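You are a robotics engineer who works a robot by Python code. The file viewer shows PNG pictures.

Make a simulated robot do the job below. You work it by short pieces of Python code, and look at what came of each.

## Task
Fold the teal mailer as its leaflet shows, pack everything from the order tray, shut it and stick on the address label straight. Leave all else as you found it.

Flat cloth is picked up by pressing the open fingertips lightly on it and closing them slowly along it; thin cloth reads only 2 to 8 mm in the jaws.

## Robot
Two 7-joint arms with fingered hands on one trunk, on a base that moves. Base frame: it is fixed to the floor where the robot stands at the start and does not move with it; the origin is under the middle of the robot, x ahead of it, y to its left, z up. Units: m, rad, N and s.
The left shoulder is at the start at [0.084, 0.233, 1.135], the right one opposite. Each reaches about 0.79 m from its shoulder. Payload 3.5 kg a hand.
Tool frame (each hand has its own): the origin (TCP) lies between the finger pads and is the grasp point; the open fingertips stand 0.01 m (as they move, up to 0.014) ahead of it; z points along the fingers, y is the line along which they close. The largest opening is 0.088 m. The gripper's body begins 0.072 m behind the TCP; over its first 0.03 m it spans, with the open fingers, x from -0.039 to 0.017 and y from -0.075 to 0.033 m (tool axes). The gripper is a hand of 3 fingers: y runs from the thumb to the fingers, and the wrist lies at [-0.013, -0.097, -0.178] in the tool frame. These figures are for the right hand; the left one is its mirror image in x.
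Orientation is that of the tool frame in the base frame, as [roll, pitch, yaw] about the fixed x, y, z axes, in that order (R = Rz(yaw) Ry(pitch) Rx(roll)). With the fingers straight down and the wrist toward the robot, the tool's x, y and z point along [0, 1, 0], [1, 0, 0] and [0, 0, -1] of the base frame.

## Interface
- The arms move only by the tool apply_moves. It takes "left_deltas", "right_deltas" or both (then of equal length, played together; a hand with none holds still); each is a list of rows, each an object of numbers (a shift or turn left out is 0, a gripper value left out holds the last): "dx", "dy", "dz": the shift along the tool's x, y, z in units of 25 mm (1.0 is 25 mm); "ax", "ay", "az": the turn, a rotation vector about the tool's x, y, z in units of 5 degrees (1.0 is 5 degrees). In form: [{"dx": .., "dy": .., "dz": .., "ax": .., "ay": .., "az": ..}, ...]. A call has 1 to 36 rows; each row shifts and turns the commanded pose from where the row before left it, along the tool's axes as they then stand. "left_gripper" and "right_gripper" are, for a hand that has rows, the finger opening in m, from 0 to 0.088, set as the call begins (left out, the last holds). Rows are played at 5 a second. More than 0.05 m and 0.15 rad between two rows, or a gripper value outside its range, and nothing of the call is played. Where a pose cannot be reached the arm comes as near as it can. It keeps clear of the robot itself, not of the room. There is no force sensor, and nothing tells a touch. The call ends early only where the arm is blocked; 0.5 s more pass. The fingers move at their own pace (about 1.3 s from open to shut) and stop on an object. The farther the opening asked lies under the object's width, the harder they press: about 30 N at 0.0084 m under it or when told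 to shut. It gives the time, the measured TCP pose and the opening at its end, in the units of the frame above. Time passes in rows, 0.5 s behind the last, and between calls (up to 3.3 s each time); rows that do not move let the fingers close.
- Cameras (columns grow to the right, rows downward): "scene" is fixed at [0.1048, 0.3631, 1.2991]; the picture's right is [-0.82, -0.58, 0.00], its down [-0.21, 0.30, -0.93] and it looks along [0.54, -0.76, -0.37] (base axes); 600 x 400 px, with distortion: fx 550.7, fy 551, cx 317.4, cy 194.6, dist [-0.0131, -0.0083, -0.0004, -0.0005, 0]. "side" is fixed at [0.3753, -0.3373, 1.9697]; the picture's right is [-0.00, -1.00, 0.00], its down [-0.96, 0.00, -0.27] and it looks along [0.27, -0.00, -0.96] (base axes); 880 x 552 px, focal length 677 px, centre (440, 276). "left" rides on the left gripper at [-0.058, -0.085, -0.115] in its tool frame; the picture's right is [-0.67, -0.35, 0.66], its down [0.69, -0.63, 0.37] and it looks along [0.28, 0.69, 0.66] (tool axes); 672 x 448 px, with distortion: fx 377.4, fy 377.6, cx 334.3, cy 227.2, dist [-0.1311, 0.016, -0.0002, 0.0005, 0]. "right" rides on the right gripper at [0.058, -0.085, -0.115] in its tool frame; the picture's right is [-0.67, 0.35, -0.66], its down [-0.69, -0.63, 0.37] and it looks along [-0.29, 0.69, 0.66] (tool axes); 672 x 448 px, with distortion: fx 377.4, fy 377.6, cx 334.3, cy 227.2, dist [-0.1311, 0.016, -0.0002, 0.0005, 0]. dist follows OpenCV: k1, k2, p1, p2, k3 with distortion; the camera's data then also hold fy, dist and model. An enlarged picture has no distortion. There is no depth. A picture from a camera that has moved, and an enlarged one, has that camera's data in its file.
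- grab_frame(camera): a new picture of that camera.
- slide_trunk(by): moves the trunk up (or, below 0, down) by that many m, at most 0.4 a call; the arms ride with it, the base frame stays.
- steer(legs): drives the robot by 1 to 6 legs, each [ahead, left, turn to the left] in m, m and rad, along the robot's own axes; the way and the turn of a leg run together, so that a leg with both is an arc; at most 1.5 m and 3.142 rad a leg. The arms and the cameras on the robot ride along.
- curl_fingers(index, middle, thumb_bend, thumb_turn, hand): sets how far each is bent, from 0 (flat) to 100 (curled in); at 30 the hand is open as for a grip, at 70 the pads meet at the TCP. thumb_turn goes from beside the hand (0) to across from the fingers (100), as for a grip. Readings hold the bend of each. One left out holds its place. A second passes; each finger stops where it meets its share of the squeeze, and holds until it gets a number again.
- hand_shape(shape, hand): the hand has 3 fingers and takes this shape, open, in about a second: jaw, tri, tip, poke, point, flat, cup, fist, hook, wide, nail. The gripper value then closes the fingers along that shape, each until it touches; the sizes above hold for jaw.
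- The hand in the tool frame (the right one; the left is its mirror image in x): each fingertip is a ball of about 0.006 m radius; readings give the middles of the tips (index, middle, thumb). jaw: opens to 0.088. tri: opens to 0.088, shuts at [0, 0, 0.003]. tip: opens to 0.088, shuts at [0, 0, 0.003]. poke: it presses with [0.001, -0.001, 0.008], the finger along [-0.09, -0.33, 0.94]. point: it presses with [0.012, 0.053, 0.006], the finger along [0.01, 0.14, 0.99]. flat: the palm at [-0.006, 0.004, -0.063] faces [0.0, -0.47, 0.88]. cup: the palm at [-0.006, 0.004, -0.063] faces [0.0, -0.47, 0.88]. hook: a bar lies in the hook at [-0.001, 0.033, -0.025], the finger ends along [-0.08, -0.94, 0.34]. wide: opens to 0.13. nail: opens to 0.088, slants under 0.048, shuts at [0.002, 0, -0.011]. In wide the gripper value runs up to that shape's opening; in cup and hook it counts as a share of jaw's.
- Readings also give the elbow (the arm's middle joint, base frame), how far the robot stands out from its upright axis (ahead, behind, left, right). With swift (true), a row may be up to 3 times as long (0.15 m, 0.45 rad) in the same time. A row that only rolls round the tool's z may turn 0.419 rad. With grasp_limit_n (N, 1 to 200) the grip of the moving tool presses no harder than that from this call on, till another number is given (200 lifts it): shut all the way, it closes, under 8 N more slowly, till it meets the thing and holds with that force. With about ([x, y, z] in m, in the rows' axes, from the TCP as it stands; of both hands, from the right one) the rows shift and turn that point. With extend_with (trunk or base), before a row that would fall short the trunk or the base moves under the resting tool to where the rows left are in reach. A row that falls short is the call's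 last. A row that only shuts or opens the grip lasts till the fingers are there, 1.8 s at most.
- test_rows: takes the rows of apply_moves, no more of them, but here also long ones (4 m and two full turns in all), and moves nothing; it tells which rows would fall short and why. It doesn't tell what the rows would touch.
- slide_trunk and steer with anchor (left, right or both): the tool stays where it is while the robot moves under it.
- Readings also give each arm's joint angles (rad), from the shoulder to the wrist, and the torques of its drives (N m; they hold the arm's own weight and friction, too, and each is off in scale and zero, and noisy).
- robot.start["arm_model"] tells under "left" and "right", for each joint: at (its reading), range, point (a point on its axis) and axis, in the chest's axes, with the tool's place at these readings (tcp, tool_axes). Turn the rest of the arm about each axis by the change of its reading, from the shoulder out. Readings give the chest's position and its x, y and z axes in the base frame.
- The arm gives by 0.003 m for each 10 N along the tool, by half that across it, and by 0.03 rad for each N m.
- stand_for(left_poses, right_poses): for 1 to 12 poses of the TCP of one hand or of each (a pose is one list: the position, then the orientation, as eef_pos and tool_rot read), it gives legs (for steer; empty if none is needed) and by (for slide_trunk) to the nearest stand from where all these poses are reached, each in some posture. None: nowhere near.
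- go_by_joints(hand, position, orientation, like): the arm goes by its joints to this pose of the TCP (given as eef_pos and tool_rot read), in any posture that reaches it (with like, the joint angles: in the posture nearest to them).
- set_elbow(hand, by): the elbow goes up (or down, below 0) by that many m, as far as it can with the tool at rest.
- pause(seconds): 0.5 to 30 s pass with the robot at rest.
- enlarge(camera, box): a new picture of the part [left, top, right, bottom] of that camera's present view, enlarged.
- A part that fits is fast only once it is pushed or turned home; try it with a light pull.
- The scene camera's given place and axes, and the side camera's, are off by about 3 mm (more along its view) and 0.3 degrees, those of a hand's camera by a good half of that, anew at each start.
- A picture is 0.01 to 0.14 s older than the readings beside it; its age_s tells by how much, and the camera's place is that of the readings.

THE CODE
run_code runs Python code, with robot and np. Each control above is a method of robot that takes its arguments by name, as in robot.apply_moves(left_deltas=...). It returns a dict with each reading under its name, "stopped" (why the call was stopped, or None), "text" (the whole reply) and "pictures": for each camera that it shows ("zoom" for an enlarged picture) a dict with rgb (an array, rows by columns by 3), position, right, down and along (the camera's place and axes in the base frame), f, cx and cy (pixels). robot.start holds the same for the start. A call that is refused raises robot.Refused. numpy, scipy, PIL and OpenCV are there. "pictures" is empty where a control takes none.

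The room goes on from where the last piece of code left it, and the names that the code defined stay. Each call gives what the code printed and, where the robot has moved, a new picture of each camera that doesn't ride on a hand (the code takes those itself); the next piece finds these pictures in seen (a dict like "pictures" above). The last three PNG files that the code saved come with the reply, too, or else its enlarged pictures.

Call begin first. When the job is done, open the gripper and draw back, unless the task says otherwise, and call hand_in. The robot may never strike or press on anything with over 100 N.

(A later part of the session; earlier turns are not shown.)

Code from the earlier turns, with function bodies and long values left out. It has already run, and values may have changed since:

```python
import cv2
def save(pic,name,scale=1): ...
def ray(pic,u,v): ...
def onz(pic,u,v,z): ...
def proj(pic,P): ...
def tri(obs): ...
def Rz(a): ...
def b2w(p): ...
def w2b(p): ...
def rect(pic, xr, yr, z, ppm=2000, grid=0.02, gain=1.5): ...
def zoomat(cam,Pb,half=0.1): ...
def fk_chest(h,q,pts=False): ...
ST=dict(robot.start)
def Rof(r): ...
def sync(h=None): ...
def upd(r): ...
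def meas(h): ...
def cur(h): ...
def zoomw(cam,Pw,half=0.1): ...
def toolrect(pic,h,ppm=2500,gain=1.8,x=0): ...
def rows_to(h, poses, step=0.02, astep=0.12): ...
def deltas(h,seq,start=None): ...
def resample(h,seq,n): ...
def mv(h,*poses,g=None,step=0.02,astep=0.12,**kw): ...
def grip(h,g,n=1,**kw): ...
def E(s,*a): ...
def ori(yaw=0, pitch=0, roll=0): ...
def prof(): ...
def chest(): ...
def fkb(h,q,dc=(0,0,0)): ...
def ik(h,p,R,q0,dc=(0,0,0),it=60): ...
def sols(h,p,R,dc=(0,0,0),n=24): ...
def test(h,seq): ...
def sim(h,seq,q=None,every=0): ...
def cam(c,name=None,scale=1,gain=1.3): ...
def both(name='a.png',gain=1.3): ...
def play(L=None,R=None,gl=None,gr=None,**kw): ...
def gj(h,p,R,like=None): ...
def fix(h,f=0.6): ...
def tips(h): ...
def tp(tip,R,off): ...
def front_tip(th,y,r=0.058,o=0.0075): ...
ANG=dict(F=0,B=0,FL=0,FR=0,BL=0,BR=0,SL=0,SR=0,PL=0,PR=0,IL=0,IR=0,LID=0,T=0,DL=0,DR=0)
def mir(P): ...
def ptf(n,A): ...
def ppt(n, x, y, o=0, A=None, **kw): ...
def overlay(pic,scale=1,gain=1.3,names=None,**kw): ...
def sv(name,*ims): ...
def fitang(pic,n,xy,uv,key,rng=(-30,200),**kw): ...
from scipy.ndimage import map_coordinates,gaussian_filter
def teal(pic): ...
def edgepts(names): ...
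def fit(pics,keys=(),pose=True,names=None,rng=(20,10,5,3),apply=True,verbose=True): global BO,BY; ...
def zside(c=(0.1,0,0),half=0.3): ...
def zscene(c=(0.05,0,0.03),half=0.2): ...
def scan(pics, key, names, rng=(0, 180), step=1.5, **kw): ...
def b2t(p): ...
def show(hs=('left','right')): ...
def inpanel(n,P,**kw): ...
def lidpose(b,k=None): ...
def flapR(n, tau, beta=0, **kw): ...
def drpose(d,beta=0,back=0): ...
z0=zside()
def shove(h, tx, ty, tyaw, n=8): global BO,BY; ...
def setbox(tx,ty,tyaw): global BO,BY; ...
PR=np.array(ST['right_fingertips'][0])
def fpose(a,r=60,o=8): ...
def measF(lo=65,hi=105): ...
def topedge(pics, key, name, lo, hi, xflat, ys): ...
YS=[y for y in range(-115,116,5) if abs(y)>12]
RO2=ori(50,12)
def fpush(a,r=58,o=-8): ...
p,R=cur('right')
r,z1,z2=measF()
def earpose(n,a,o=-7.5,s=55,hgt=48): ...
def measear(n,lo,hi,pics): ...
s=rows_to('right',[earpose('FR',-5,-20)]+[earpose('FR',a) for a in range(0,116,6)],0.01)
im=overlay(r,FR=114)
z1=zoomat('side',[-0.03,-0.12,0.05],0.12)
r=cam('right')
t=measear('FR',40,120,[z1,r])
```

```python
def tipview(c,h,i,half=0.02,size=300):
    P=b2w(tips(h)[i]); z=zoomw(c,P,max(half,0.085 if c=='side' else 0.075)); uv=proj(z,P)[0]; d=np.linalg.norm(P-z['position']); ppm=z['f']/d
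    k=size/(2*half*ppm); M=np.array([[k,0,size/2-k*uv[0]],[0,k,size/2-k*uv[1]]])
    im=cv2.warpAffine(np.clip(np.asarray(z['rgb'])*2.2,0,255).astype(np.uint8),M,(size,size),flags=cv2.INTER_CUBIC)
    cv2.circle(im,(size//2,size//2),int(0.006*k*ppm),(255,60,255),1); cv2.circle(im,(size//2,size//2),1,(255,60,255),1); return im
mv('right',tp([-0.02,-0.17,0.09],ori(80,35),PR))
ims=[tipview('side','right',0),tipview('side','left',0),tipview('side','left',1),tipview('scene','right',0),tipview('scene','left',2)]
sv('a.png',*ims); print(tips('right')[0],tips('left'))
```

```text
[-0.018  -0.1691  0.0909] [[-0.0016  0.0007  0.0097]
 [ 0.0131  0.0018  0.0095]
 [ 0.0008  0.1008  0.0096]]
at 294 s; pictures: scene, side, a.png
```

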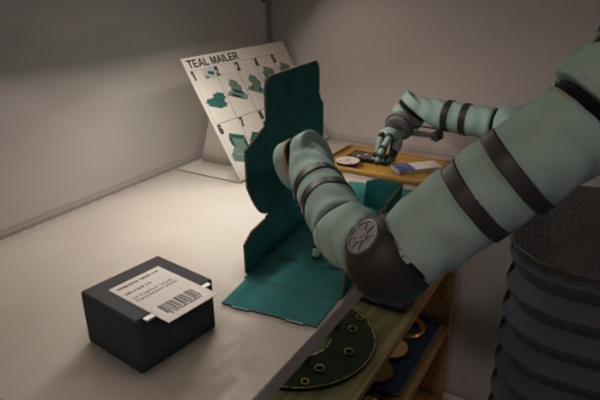

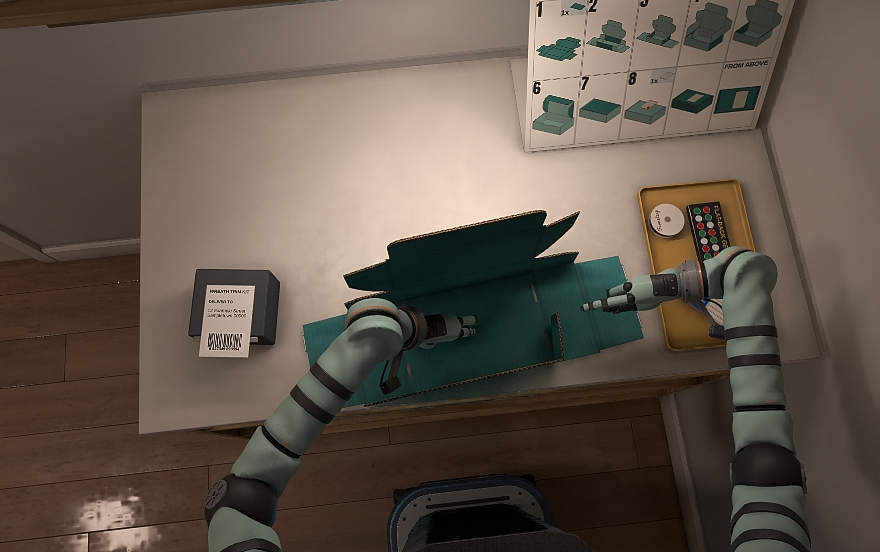

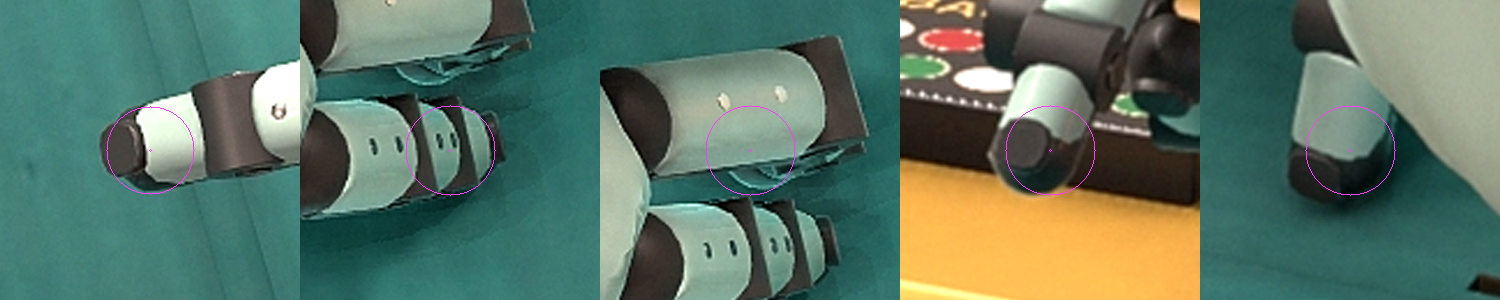

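```python
def foldear(h,n,a0,amax,back=55):
    mv(h,*[earpose(n,a) for a in range(a0,amax,6)],earpose(n,amax),step=0.01); upd(robot.pause(seconds=1))
    sg=1 if n[1]=='L' else -1; c=[-0.03 if n[0]=='F' else 0.03,sg*0.12,0.05]
    print(n,'pushed',measear(n,60,140,[zoomat('side',c,0.12)]))
    mv(h,*[earpose(n,a) for a in range(amax-8,back,-8)],step=0.012)
    z1=zoomat('side',c,0.12); t=measear(n,40,120,[z1]); print(n,'rest',t); ANG[n]=t[0][0]; return z1
mv('right',earpose('FR',60)); z1=foldear('right','FR',66,121)
p,R=earpose('BR',-5,-20)
s=rows_to('right',[tp([0.03,-0.23,0.06],ori(90,10),PR),tp([0.105,-0.23,0.05],ori(100,10),PR),(p,R)]+[earpose('BR',a) for a in range(0,121,6)],0.015); sim('right',s,every=8); test('right',s)
```

```text
FR pushed [(120.0, 0.3)]
FR rest [(86.0, 0.3)]
    0 [ 0.41  0.6  -0.1   1.5   1.91 -1.73 -0.59] [-0.36 -0.34  0.16]
    8 [ 1.18  0.5   0.24  0.08  1.57 -2.05 -1.4 ] [-0.2  -0.29  0.29]
    16 [ 1.23  0.42  0.72  0.05  0.93 -1.93 -1.5 ] [-0.19 -0.24  0.27]
    24 [ 1.18  0.34  0.92  0.19  0.89 -2.04 -1.35] [-0.19 -0.26  0.3 ]
    32 [ 1.72  0.26  2.55  1.   -1.18 -1.87  2.98] [-0.15 -0.19  0.41]
right sim end q [ 1.92  0.16  2.55  1.32 -1.21 -1.59  2.98] elb [-0.16 -0.14  0.46] wr [ 0.   -0.34  0.33] margin 0.02 err 0.5833 min|q6| 1.59
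right hand would fall short: row 8, 9, 10, 11, 12, 13 (row 8: the arm is stretched; short by 0.014 m and 0.035 rad; another posture of the arm reaches the last pose; with extend_with the robot looks for a place from which the rows are in reach)
right fingertips at the last pose, as now bent (base frame): [[0.638, -0.48, 0.91], [0.642, -0.55, 0.947], [0.628, -0.509, 0.928]]
at 301 s; pictures: scene, side, 333_zoom.png, 335_zoom.png
```

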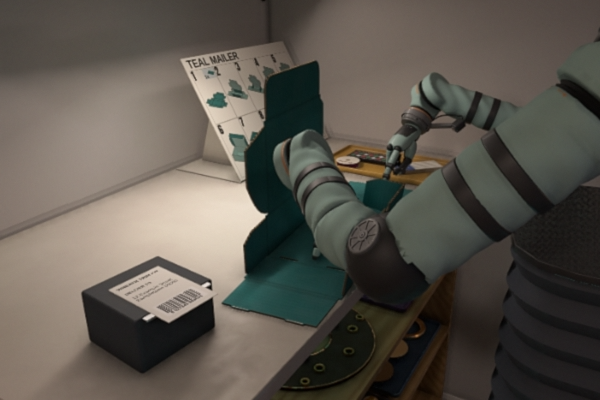

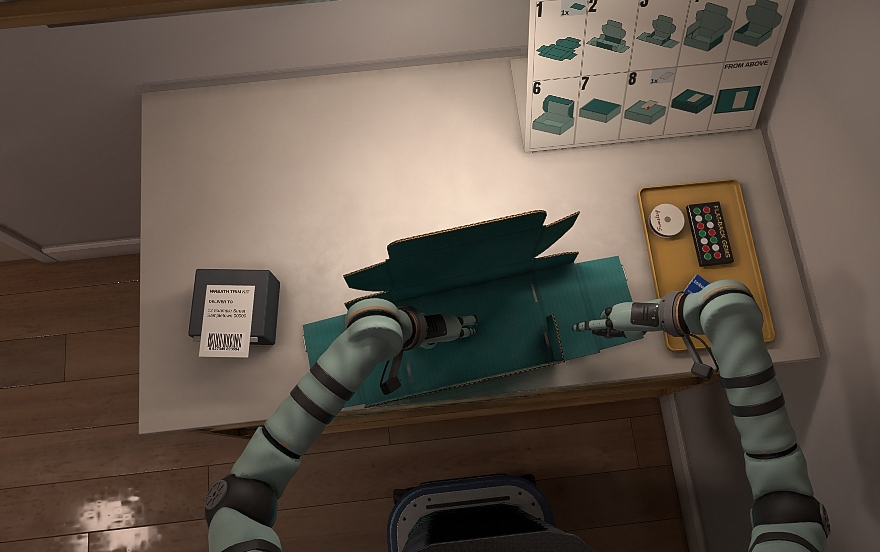

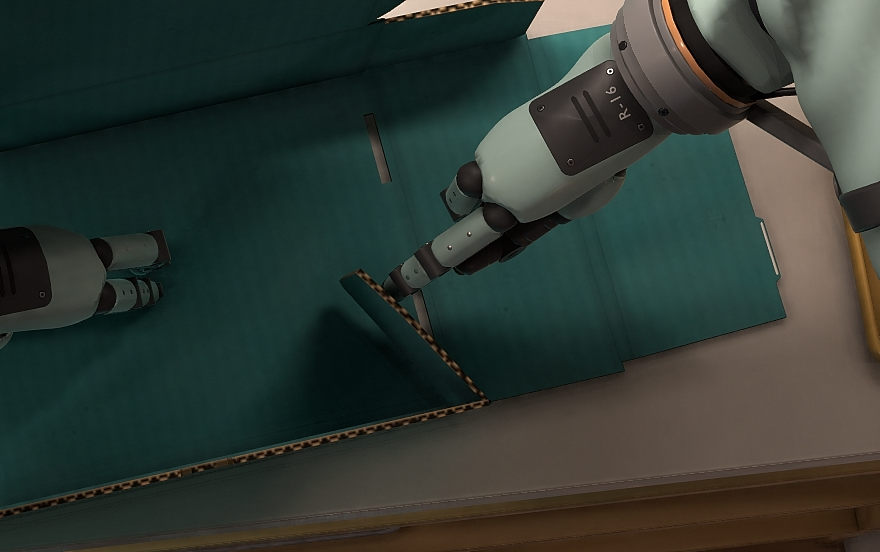

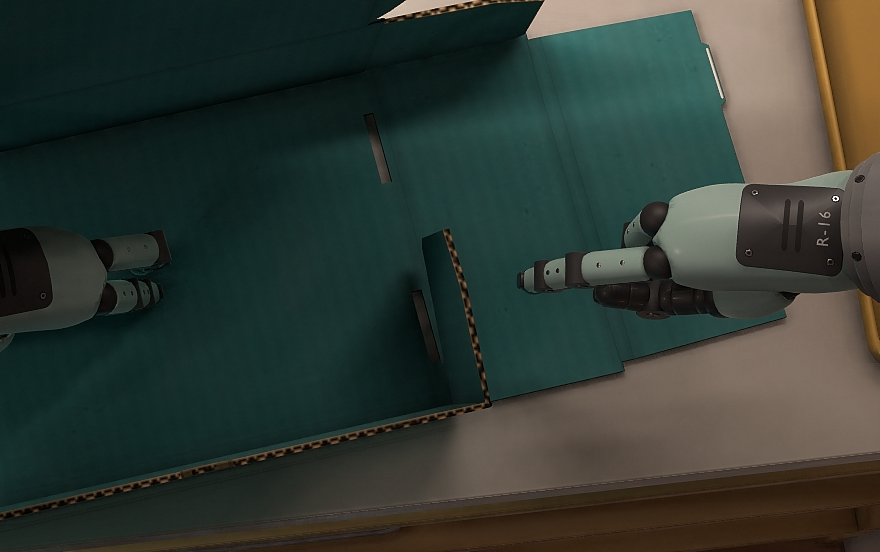

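```python
def earpose(n,a,o=-7.5,s=57,hgt=46):
    fx=(-79-hgt) if n[0]=='F' else (79+hgt); sg=1 if n[1]=='L' else -1
    tip=ppt(n,fx,sg*(120+s),o,**{n:a})
    hd=(35+0.55*a) if n[0]=='F' else (86-0.18*a)
    return tp(tip,ori(-sg*hd,10),PR if sg<0 else PL)
p,R=cur('left'); mv('left',(p+[0,0,0.02],R))
upd(robot.steer(legs=[[0.05,0,0]],anchor='both')); sync(); print(chest()[1])
mv('left',([0.0,0.04,0.025],ori(-88,0,4))); fix('left'); mv('left',([0.0,0.04,0.007],ori(-88,0,4)),step=0.006)
pre=[tp([0.03,-0.23,0.06],ori(86,10),PR),tp([0.098,-0.225,0.048],ori(86,10),PR),earpose('BR',0,-17)]
s=rows_to('right',pre+[earpose('BR',a) for a in range(0,121,6)],0.015); sim('right',s,every=8)
mv('right',*pre); fix('right'); show()
z1=foldear('right','BR',0,121)
z0=zside(); fit([z0],names=['IL','IR','SL','SR'],rng=(6,4,3)); fit([z0],keys=['B','LID'],pose=False,names=['LID','T','DL','DR'],rng=(10,6,3)); print(measear('BR',40,120,[z1]))
sv('a.png',overlay(z1))
```

```text
[-0.4335  0.072   0.3837]
    0 [ 0.24  0.63 -0.06  1.72  1.91 -1.72 -0.52] [-0.36 -0.35  0.15]
    8 [ 0.75  0.62 -0.15  0.89  2.16 -2.06 -0.94] [-0.22 -0.34  0.22]
    16 [ 0.98  0.48 -0.22  0.52  2.03 -1.92 -1.12] [-0.17 -0.29  0.26]
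    24 [ 0.61  0.59 -0.2   1.19  2.02 -1.8  -0.78] [-0.25 -0.33  0.19]
    32 [ 0.43  0.58 -0.2   1.54  1.84 -1.62 -0.56] [-0.3  -0.33  0.16]
right sim end q [ 0.39  0.53 -0.23  1.64  1.68 -1.54 -0.44] elb [-0.31 -0.32  0.15] wr [-0.03 -0.27  0.2 ] margin 0.16 err 0.0089 min|q6| 1.54
ENDED: ['time: 308.6', 'right hand out of reach, approached as far as the arm can: row 10 (row 10: the arm is stretched; short by 0.01 m and 0.0 rad)', "right joints allow a turn about the tool's z of: [0.0, 0.0]"]
right p [  99.7 -278.    41.6] err [ -3.3 -48.7   2.5] w 0.0807 elbT [-0.11 -0.3   0.3 ] q [ 1.12  0.51 -0.16  0.16  1.98 -1.97 -1.34]
Traceback (most recent call last):
  File "code54", line 12, in <module>
    mv('right',*pre); fix('right'); show()
    ~~^^^^^^^^^^^^^^
  File "code9", line 65, in mv
    return play(L=s,gl=g,**kw) if h=='left' else play(R=s,gr=g,**kw)
                                                 ~~~~^^^^^^^^^^^^^^^
  File "code13", line 22, in play
    raise RuntimeError('move ended early')
RuntimeError: move ended early
at 309 s; pictures: scene, side
```

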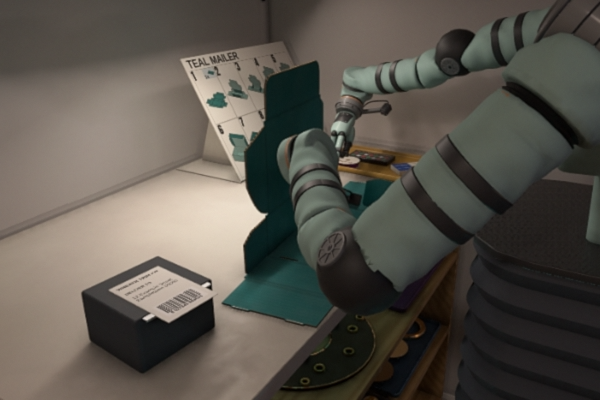

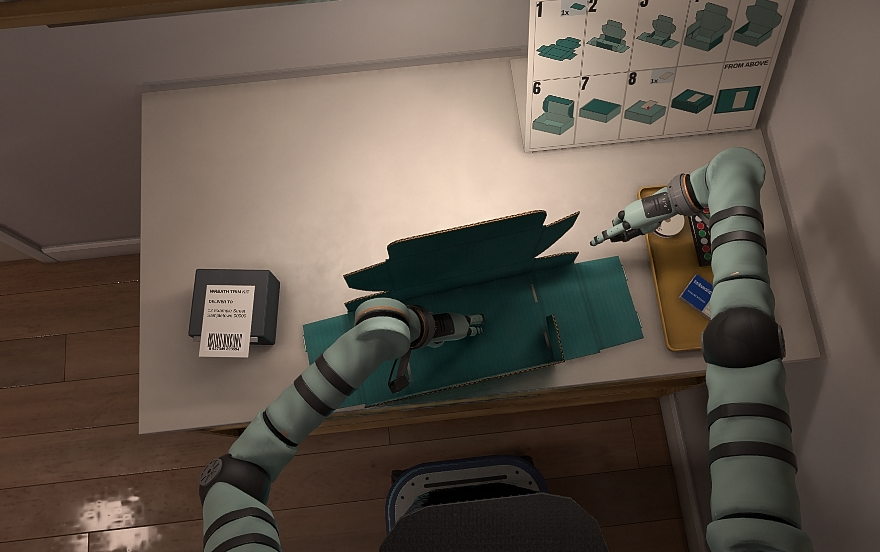

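```python
print(tips('right')[0])
def earpose(n,a,o=-7.5,s=57,hgt=46):
    fx=(-79-hgt) if n[0]=='F' else (79+hgt); sg=1 if n[1]=='L' else -1
    tip=ppt(n,fx,sg*(120+s),o,**{n:a})
    hd=(35+0.55*a) if n[0]=='F' else (80-0.12*a)
    return tp(tip,ori(-sg*hd,10),PR if sg<0 else PL)
mv('right',tp([0.092,-0.222,0.048],ori(80,10),PR),tp([0.093,-0.2,0.048],ori(80,10),PR),earpose('BR',0,-13),step=0.01); fix('right'); show()
z1=foldear('right','BR',0,121)
z0=zside(); fit([z0],names=['IL','IR','SL','SR'],rng=(6,4,3)); fit([z0],keys=['B','LID'],pose=False,names=['LID','T','DL','DR'],rng=(10,6,3)); print(measear('BR',40,120,[z1]))
sv('a.png',overlay(z1))
```

```text
[ 0.0909 -0.2259  0.0511]
left p [-0.6 39.8 10.8] err [-0.6 -0.2  3.8] w 0.0819 elbT [-0.2   0.36  0.17] q [ 0.62  0.45 -0.76  1.68  1.37 -1.33 -0.18]
right p [  90.5 -227.4   38.6] err [-1.2  1.  -0.2] w 0.0807 elbT [-0.17 -0.32  0.21] q [ 0.79  0.48 -0.09  0.88  1.93 -1.92 -0.89]
BR pushed [(122.0, 0.06)]
BR rest [(88.0, 0.25)]
fit [-4.7  2.4 -2.9] {} n [97] med 0.76
 box in table frame [-2.5  4.9  0. ] yaw 3.5
fit  {'B': 87.9, 'LID': 1.4} n [115] med 0.49
[(88.0, 0.32)]
at 320 s; pictures: scene, side, a.png
```

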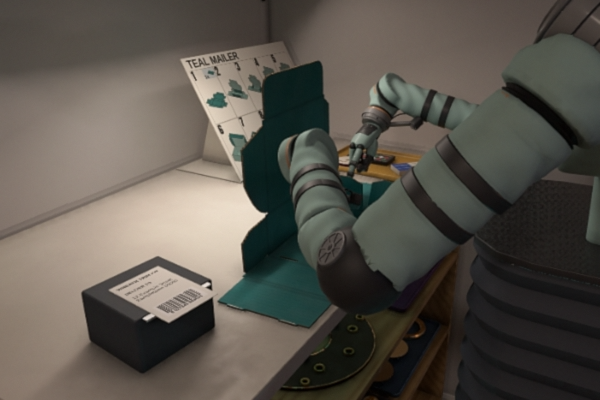

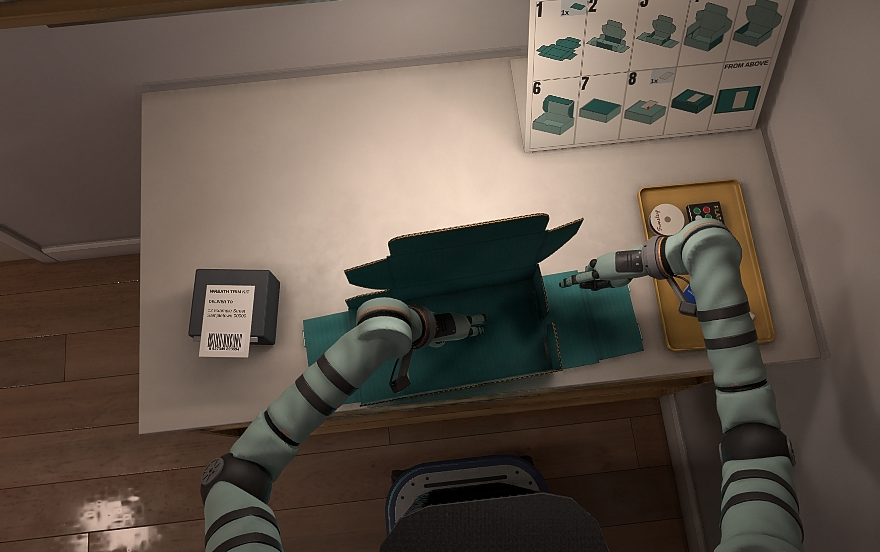

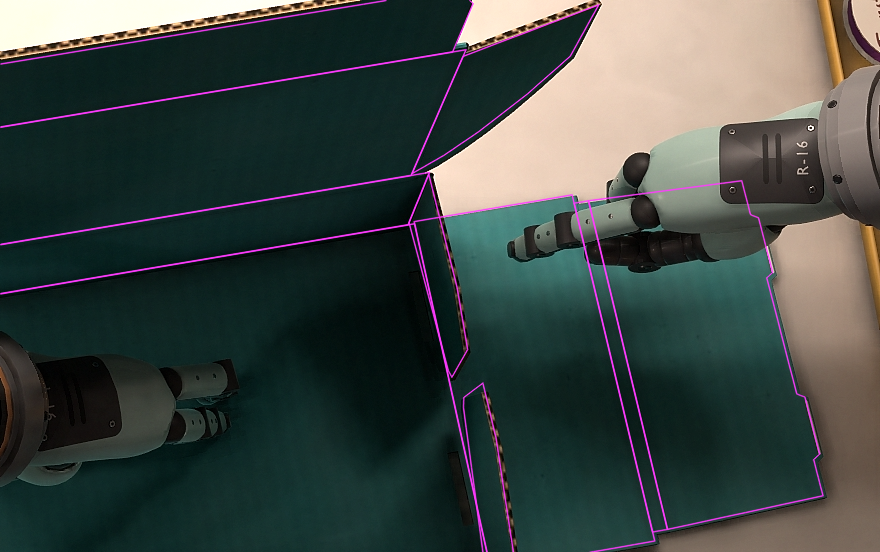

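```python
p,R=cur('left'); pr,Rr=cur('right')
play(L=rows_to('left',[(p+[0,0,0.02],R),([0.0,0.06,0.11],ori(-88,0,4)),([-0.03,0.2,0.13],ori(-70,5))]),R=rows_to('right',[(pr+[-0.02,-0.02,0.07],Rr),([0.0,-0.16,0.13],ori(88,0,-4))]))
upd(robot.hand_shape(shape='point',hand='left')); upd(robot.hand_shape(shape='jaw',hand='right')); grip('right',0.088); PL=np.array(ST['left_fingertips'][0]); print(PL)
mv('right',([0.0,-0.04,0.11],ori(88,0,-4)),([0.0,-0.04,0.03],ori(88,0,-4))); fix('right'); mv('right',([0.0,-0.04,0.0065],ori(88,0,-4)),step=0.006)
pre=[tp([-0.115,0.19,0.12],ori(-35,10),PL),earpose('FL',-5,-20)]
s=rows_to('left',pre+[earpose('FL',a) for a in range(0,121,6)],0.015); sim('left',s,every=8); test('left',s); show()
```

```text
[-0.0122  0.0529 -0.0002]
    0 [ 0.33  0.99 -0.35  2.23  1.64 -1.35  0.14] [-0.26  0.52  0.22]
    8 [-0.39  0.72 -0.11  2.49  0.98 -1.41  0.54] [-0.47  0.49  0.17]
    16 [-0.37  0.43 -0.19  2.46  0.85 -1.32  0.2 ] [-0.48  0.41  0.12]
    24 [-0.    0.7  -0.22  2.15  1.44 -1.3  -0.15] [-0.35  0.48  0.15]
    32 [ 0.36  0.68 -0.39  1.8   1.85 -1.5  -0.5 ] [-0.25  0.45  0.16]
left sim end q [ 0.51  0.63 -0.48  1.65  1.99 -1.64 -0.63] elb [-0.21  0.43  0.17] wr [0.03 0.27 0.2 ] margin 0.02 err 0.1076 min|q6| 1.28
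left hand would fall short: row 6, 7, 8, 9 (row 6: joint 4 at its end (1 is at the shoulder); short by 0.014 m and 0.07 rad; another posture of the arm reaches the last pose; with extend_with the robot looks for a place from which the rows are in reach)
left fingertips at the last pose, as now bent (base frame): [[0.542, -0.3, 0.912], [0.564, -0.234, 0.949], [0.54, -0.269, 0.929]]
left p [-28.8 198.4 132.5] err [ 1.2 -1.6  2.5] w 0.0003 elbT [-0.28  0.5   0.23] q [ 0.4   0.98 -0.38  2.17  1.72 -1.38  0.08]
right p [ -0.7 -40.3  10.1] err [-0.7 -0.3  3.6] w 0.08 elbT [-0.24 -0.28  0.13] q [ 0.48  0.3  -0.43  1.64  1.51 -1.74 -0.45]
at 334 s; pictures: scene, side
```

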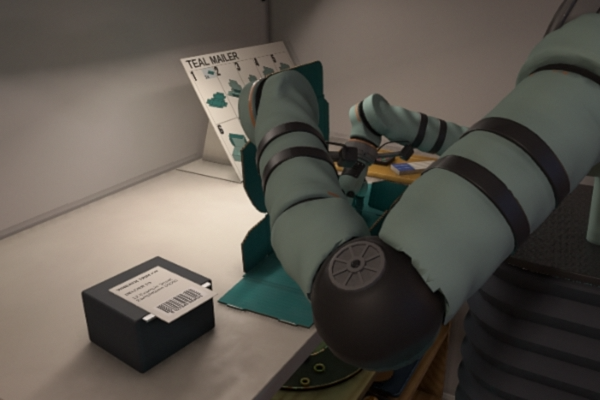

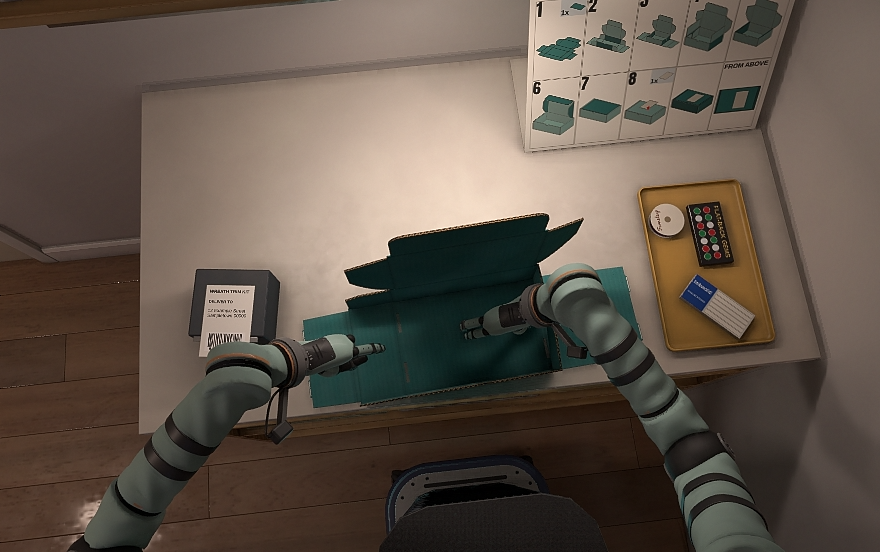

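```python
def earpose(n,a,o=-7.5,s=57,hgt=46):
    fx=(-79-hgt) if n[0]=='F' else (79+hgt); sg=1 if n[1]=='L' else -1
    tip=ppt(n,fx,sg*(120+s),o,**{n:a})
    hd=(64+0.25*a) if n[0]=='F' else (82-0.12*a)
    return tp(tip,ori(-sg*hd,10),PR if sg<0 else PL)
def check(h,poses,step=0.015):
    s=rows_to(h,poses,step)
    if len(s)>36: s=resample(h,s,36)
    t=robot.test_rows(**{h+'_deltas':deltas(h,s)})['text']
    if 'every row is in reach' not in t: raise RuntimeError(t.split('\n')[0])
fix('left')
pre=[tp([-0.08,0.23,0.09],ori(-70,10),PL),tp([-0.102,0.22,0.05],ori(-66,10),PL),earpose('FL',0,-17)]
check('left',pre+[earpose('FL',a) for a in range(0,121,6)])
mv('left',*pre); fix('left'); z1=foldear('left','FL',0,121)
z0=zside(); fit([z0],names=['IL','IR','SL','SR'],rng=(10,6,3)); print(measear('FL',40,120,[z1])); show()
pre=[tp([0.03,0.23,0.06],ori(-82,10),PL),tp([0.094,0.222,0.048],ori(-82,10),PL),earpose('BL',0,-14)]
check('left',pre+[earpose('BL',a) for a in range(0,121,6)])
mv('left',*pre); fix('left'); z2=foldear('left','BL',0,121)
z0=zside(); fit([z0],names=['IL','IR','SL','SR'],rng=(10,6,3)); fit([z0],keys=['B','LID'],pose=False,names=['LID','T','DL','DR'],rng=(10,6,3)); print(measear('BL',40,120,[z2]),measear('FL',40,120,[z2]),topedge([z0],'F','F',60,110,-152,YS))
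sv('a.png',overlay(z2)); show()
```

```text
FL pushed [(123.0, 0.29)]
FL rest [(86.0, 0.32)]
fit [-0.3  2.1 -0.2] {} n [100] med 0.88
 box in table frame [-3.  7.  0.] yaw 3.3
[(89.0, 0.2)]
left p [-38.1 208.7  40.5] err [ 0.   0.2 -1.4] w 0.0003 elbT [-0.32  0.48  0.18] q [ 0.2   0.83 -0.35  1.96  1.78 -1.3  -0.46]
right p [ -0.1 -42.5  10.1] err [-0.6 -0.3  3.6] w 0.0808 elbT [-0.24 -0.28  0.13] q [ 0.48  0.3  -0.42  1.63  1.52 -1.73 -0.46]
BL pushed [(121.0, 0.32)]
BL rest [(88.0, 0.13)]
fit [-0.1  0.2  0.1] {} n [115] med 0.96
 box in table frame [-3.1  7.2  0. ] yaw 3.3
fit  {'B': 90.0, 'LID': 1.2} n [108] med 0.42
[(88.0, 0.14)] [(89.0, 0.21)] [(np.float64(60.0), np.float64(0.31))]
left p [ 34.7 211.1  39.5] err [-1.   0.5 -0.7] w 0.0002 elbT [-0.27  0.46  0.19] q [ 0.4   0.79 -0.41  1.7   1.82 -1.3  -0.51]
right p [  0.1 -42.4  10.4] err [-0.4 -0.   3.9] w 0.0807 elbT [-0.24 -0.28  0.13] q [ 0.48  0.3  -0.42  1.64  1.52 -1.73 -0.46]
at 362 s; pictures: scene, side, a.png
```

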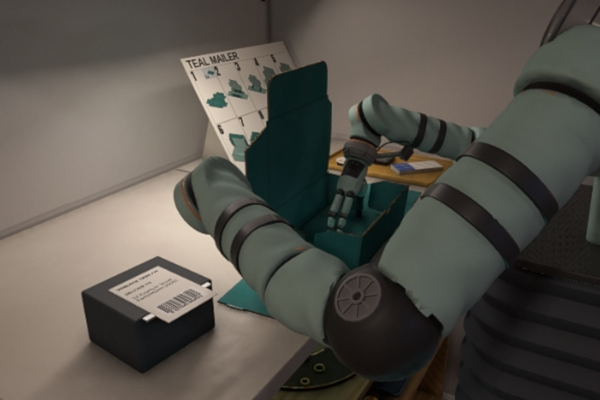

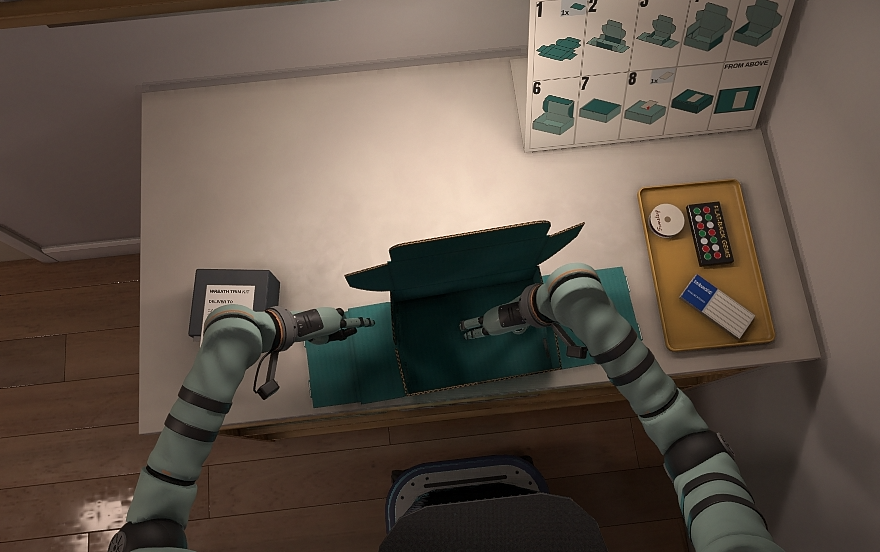

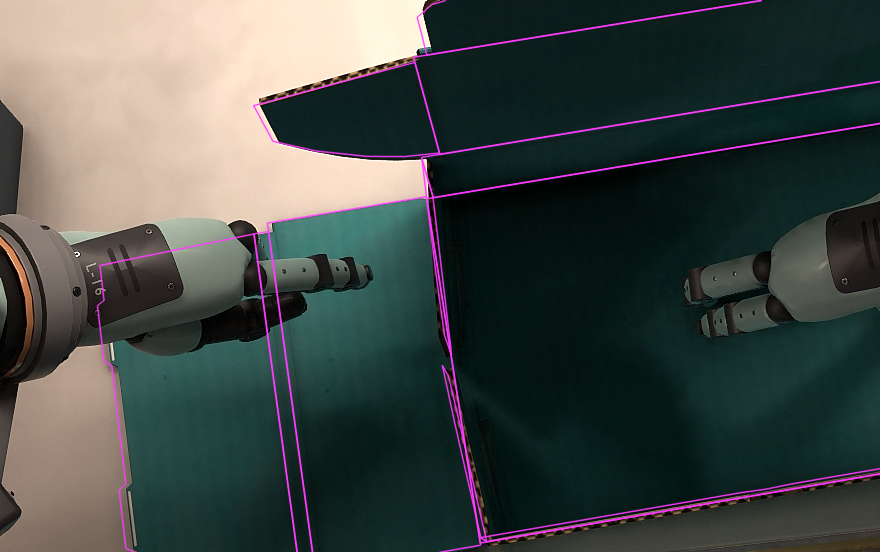

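```python
p,R=cur('left'); pr,Rr=cur('right')
play(L=rows_to('left',[(p+[-0.02,0.0,0.07],R)]),R=rows_to('right',[(pr+[0,0,0.02],Rr),([-0.01,-0.06,0.12],ori(88,0,-4))]))
upd(robot.steer(legs=[[-0.075,0,0]])); sync(); show(); print(chest()[1])
def hookshape(h):
    upd(robot.hand_shape(shape='nail',hand=h)); grip(h,0.044); upd(robot.curl_fingers(index=12,middle=12,hand=h)); upd(robot.pause(seconds=1.0)); print(ST[h+'_fingertips'],ST[h+'_bend']); return np.array(ST[h+'_fingertips'][2])
THL=hookshape('left')
play(L=rows_to('left',[tp([-0.115,0.255,0.10],ori(-8,24),THL),tp([-0.115,0.255,0.03],ori(-8,24),THL)]),R=rows_to('right',[([-0.083,0.0,0.12],ori(3,0))]),gr=0.04); fix('left');fix('right'); show()
ALL=['IL','IR','SL','SR','LID','T','DL','DR']
z0=zside(); fit([z0],keys=['B','DL','DR'],names=ALL,rng=(8,5,3)); z1=zside((0,0,0.03),0.2); print(topedge([z1],'F','F',72,100,-152,[y for y in YS if abs(y)>30]))
sv('a.png',overlay(z1))
```

```text
left p [-61.4 214.8 109.2] err [0. 0. 0.] w 0.0002 elbT [-0.35  0.49  0.22] q [ 0.42  0.92 -0.36  1.91  1.89 -1.35 -0.3 ]
right p [-89.1 -56.8 120.2] err [0. 0. 0.] w 0.0804 elbT [-0.28 -0.32  0.17] q [ 0.62  0.48 -0.41  1.88  1.8  -1.93 -0.09]
[-0.5084  0.05    0.3836]
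[[-0.0059, 0.0469, -0.0039], [0.0085, 0.0185, -0.0102], [-0.0007, -0.028, -0.0107]] [36.0, 69.0, 38.0, 100.0]
left p [-81.9 253.6  32.5] err [1.3 0.8 0.4] w 0.083 elbT [-0.53  0.37  0.11] q [-0.22  0.38 -0.23  2.22  0.23 -0.96  0.63]
right p [-81.1   1.8 119.6] err [ 0.8  0.7 -0.2] w 0.0403 elbT [-0.29 -0.24  0.14] q [ 0.6   0.19 -0.68  2.05  0.93 -2.33  1.64]
fit [-0.1 -2.4 -0. ] {'B': 90.0, 'DL': -0.2, 'DR': -19.4} n [254] med 0.68
 box in table frame [-3.1  4.8  0. ] yaw 3.3
[(np.float64(83.5), np.float64(0.22))]
at 377 s; pictures: scene, side, a.png
```

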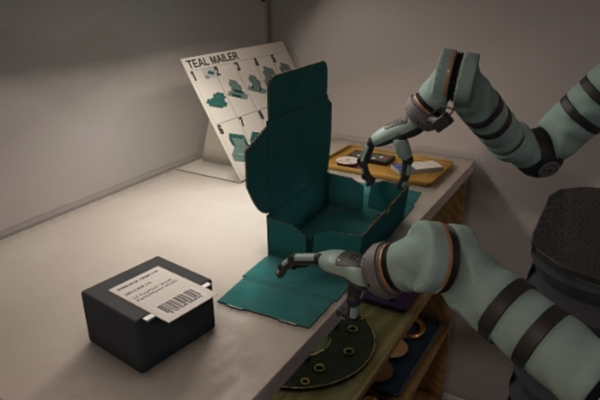

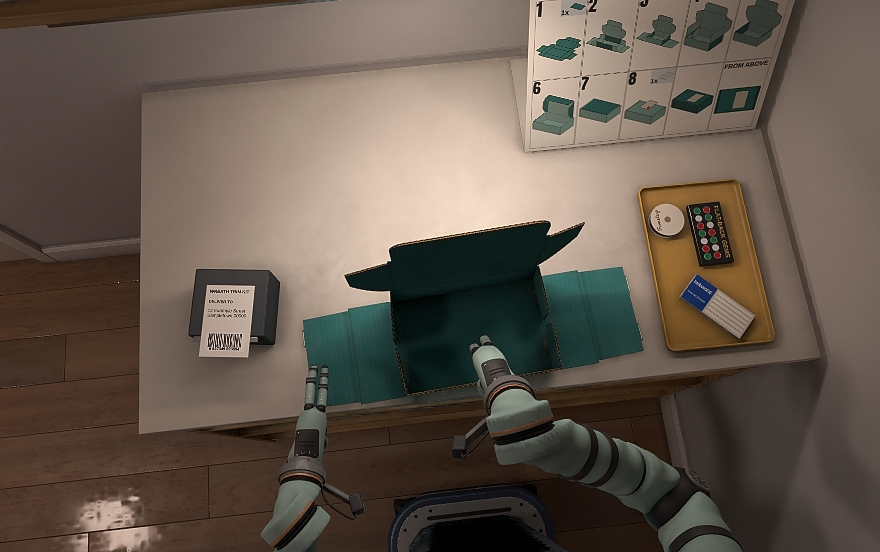

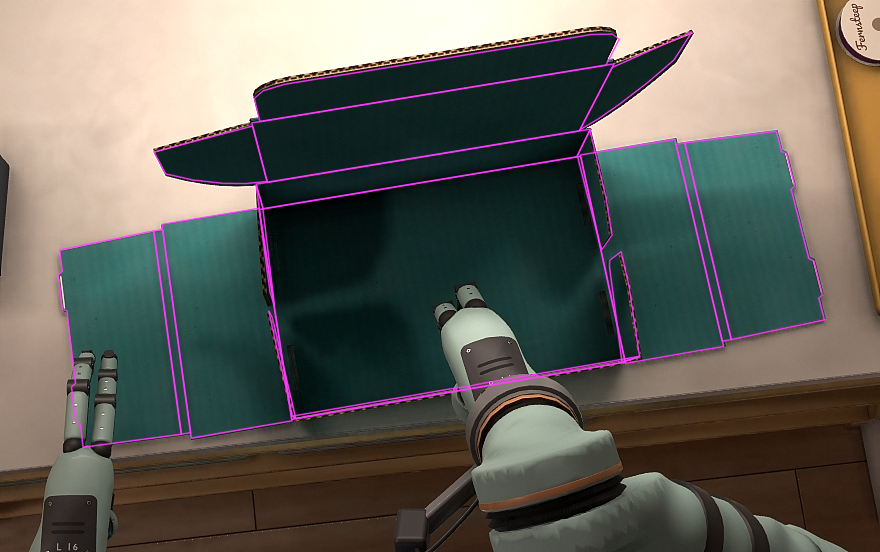

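```python
ANG['F']=83.5
def tilted(p,R,ang,k=0.7):
    Q=E('y',ang); c=np.array([0.079,0,0.0]); return (Q@(np.array(p)-c)+c, E('y',ang*k)@R)
PIN=ppt('F',-79-44,0.0); RP=ori(0,4)
mv('right',(PIN+[-0.002,0,0.06],RP),(PIN,RP)); grip('right',0.0,grasp_limit_n=12)
mv('right',*[tilted(PIN,RP,a) for a in (4,8,12,16)],step=0.012)
HL=ori(-5,24)
mv('left',tp([-0.112,0.257,0.015],HL,THL),tp([-0.0625,0.257,0.015],HL,THL),step=0.012)
z2=zscene((-0.03,0.2,0.04),0.1); l=cam('left'); sv('a.png',overlay(z2,names=['T']),overlay(l,names=['T'])); show()
```

```text
left p [-33.8 256.   17.9] err [-1.1  0.9  1.3] w 0.0846 elbT [-0.48  0.36  0.1 ] q [-0.08  0.32 -0.21  2.04  0.2  -0.95  0.63]
right p [-64.8  -0.8  88.9] err [ 0.3 -0.8  0. ] w 0.001 elbT [-0.27 -0.24  0.15] q [ 0.66  0.22 -0.69  1.89  1.01 -2.26  1.69]
at 385 s; pictures: scene, side, a.png
```

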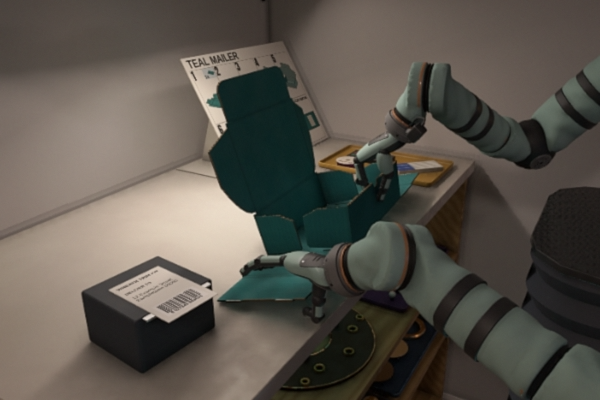

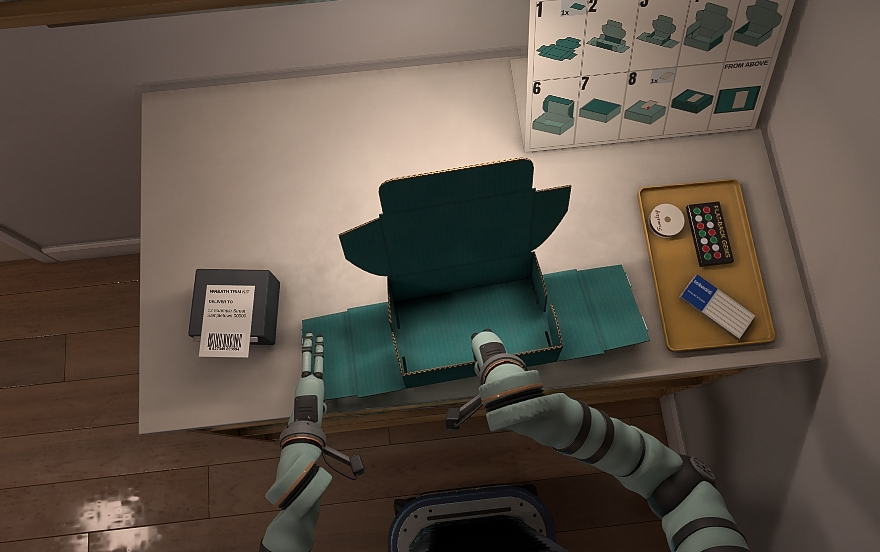

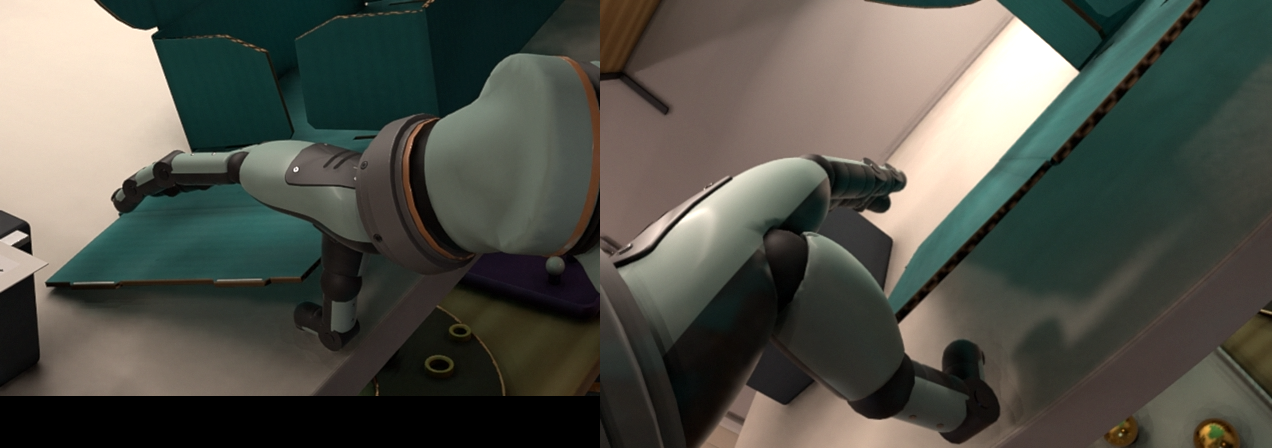

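```python
mv('right',*[tilted(PIN,RP,a) for a in (12,8,4,0.5)],step=0.012); grip('right',0.04)
l=cam('left'); im=overlay(l,names=['T'])
mv('right',(PIN+[0,0,0.07],RP),([0.0,-0.045,0.115],ori(85,0,-4)),g=None); grip('right',0.088)
mv('right',([0.0,-0.045,0.03],ori(88,0,-4))); fix('right'); mv('right',([0.0,-0.045,0.005],ori(88,0,-4)),step=0.006)
ANG.update(SL=5,PL=3,IL=3)
z0=zside(); fit([z0],keys=['B','LID'],names=['IR','SR','IL','SL','LID','T','DL','DR'],rng=(8,5,3)); z1=zside((0,0.1,0.03),0.2); print(topedge([z1],'F','F',72,100,-152,[y for y in YS if abs(y)>30]))
l=cam('left'); sv('a.png',overlay(z1),overlay(l)); show(); print(tips('left')[2])
```

```text
fit [-0.5 -0.2 -0.1] {'B': 86.6, 'LID': 1.4} n [210] med 0.37
 box in table frame [-3.6  4.6  0. ] yaw 3.2
[(np.float64(83.0), np.float64(0.24))]
left p [-34.4 255.1  18.1] err [-1.8 -0.1  1.5] w 0.0846 elbT [-0.49  0.35  0.1 ] q [-0.08  0.32 -0.21  2.04  0.2  -0.95  0.63]
right p [  0.4 -45.1   9.9] err [-0.2 -0.3  4.9] w 0.0822 elbT [-0.24 -0.3   0.2 ] q [ 0.8   0.45 -0.71  1.26  1.74 -1.39 -0.68]
[-0.0643  0.2571  0.0165]
at 399 s; pictures: scene, side, a.png
```

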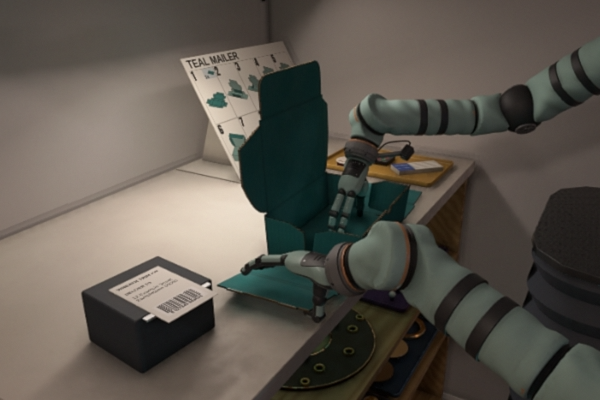

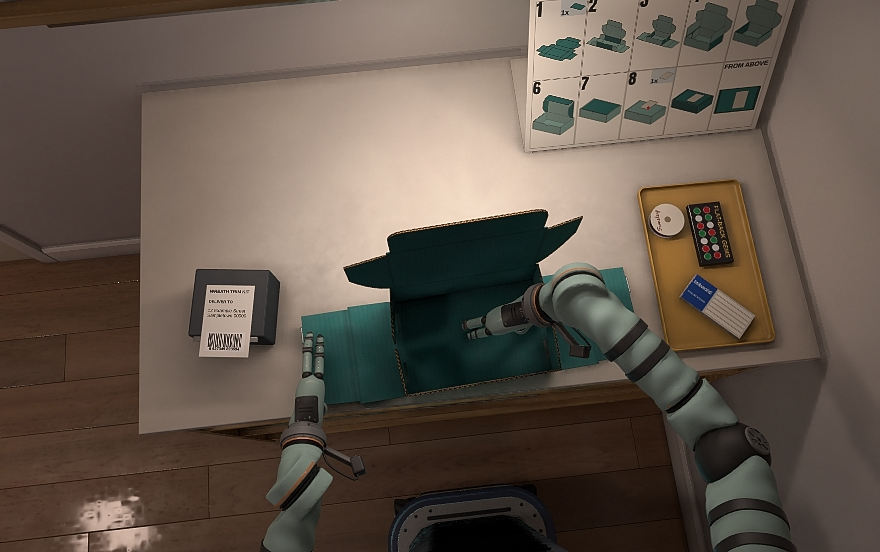

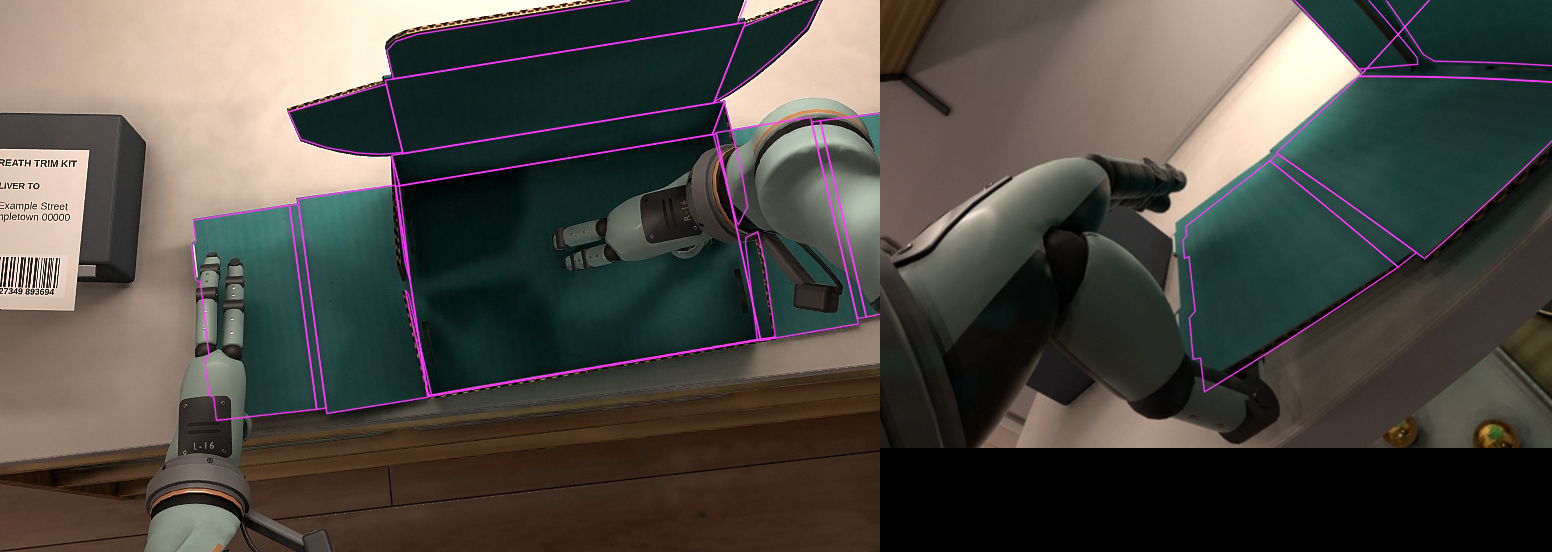

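```python
fix('left',0.7)
def sidehook(sd,s,p,i,u=257):
    sg=1 if sd=='L' else -1
    tip=ppt('I'+sd,-62,sg*u,-7.5,**{'S'+sd:s,'P'+sd:p,'I'+sd:i})
    return tp(tip,ori(-sg*5,24),THL if sd=='L' else THR)
check('left',[sidehook('L',s,10,9) for s in range(8,91,6)]+[sidehook('L',90,a,a) for a in range(12,40,4)])
mv('left',*[sidehook('L',s,min(10,3+s/4),min(9,3+s/4)) for s in range(8,57,4)],step=0.01)
ANG.update(SL=56,PL=10,IL=9)
z1=zside((0,0.12,0.05),0.18); z2=zscene((0,0.17,0.07),0.14); l=cam('left')
fit([z1,z2,l],keys=['SL','PL','IL'],pose=False,names=['SL','PL','IL'],rng=(12,6,3)); print(inpanel('IL',tips('left')[2]))
sv('a.png',overlay(z2),overlay(l)); show()
```

```text
fit  {'SL': 55.0, 'PL': 21.8, 'IL': -5.5} n [56, 86, 79] med 0.67
[-63.1 255.5  -4.4]
left p [-33.2 185.7 118.5] err [-1.1 -0.3 -2.2] w 0.0846 elbT [-0.42  0.32  0.09] q [ 0.12  0.21 -0.3   2.26  0.27 -1.49  0.82]
right p [  0.6 -45.4  10.4] err [ 0.  -0.6  5.4] w 0.0775 elbT [-0.24 -0.3   0.2 ] q [ 0.81  0.46 -0.71  1.26  1.74 -1.39 -0.67]
at 404 s; pictures: scene, side, a.png
```

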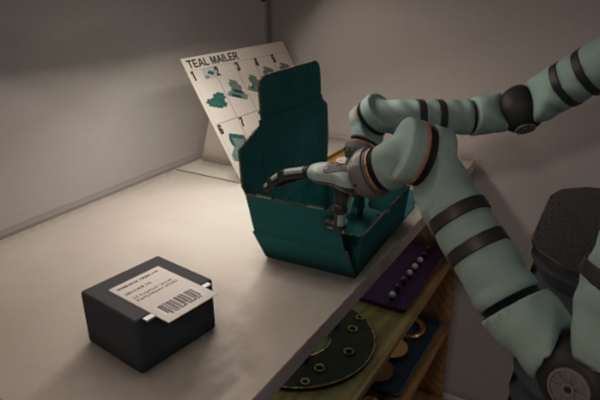

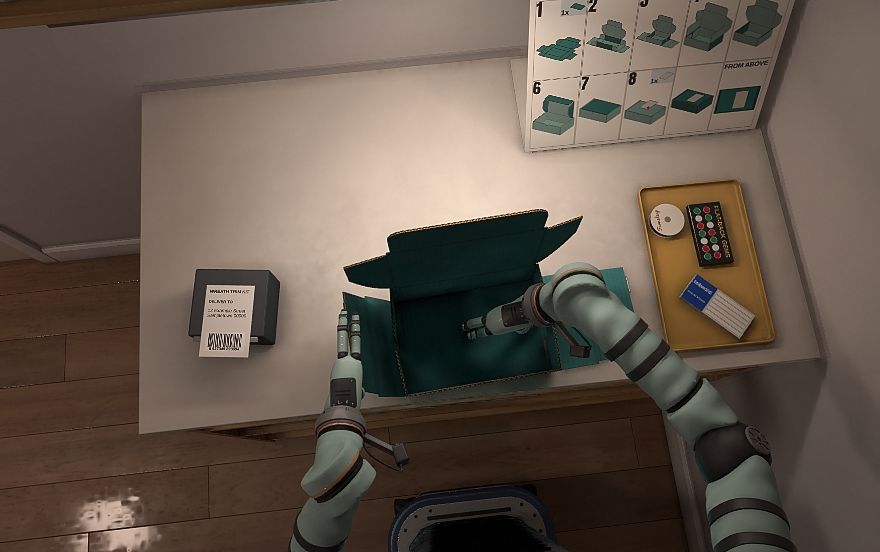

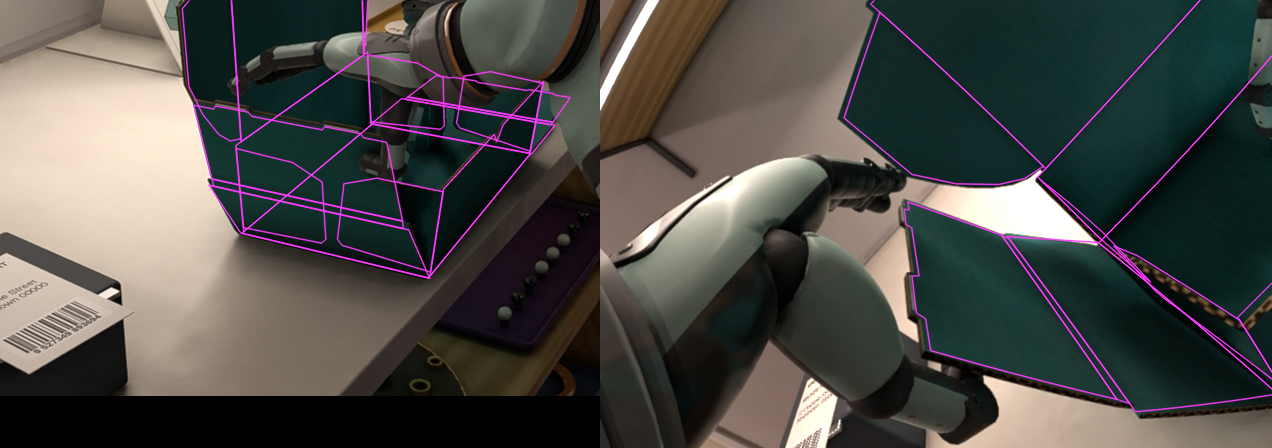

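```python
mv('left',*[sidehook('L',s,10,9) for s in range(60,91,4)],*[sidehook('L',90,a,a) for a in range(12,34,3)],step=0.01)
ANG.update(SL=90,PL=35,IL=31)
z1=zside((0,0.1,0.06),0.15); z2=zscene((0,0.12,0.07),0.13); l=cam('left'); r=cam('right')
sv('a.png',overlay(z2),overlay(l)); sv('b.png',overlay(z1),overlay(r)); show()
```

```text
left p [-31.1  70.9 111.1] err [ 1.  -0.2 -0.2] w 0.0838 elbT [-0.35  0.3   0.11] q [ 0.37  0.21 -0.69  2.07  0.12 -1.68  1.29]
right p [  0.3 -44.9  11.3] err [-0.3 -0.1  6.3] w 0.0774 elbT [-0.24 -0.3   0.2 ] q [ 0.81  0.46 -0.71  1.26  1.73 -1.39 -0.67]
at 410 s; pictures: scene, side, a.png, b.png
```

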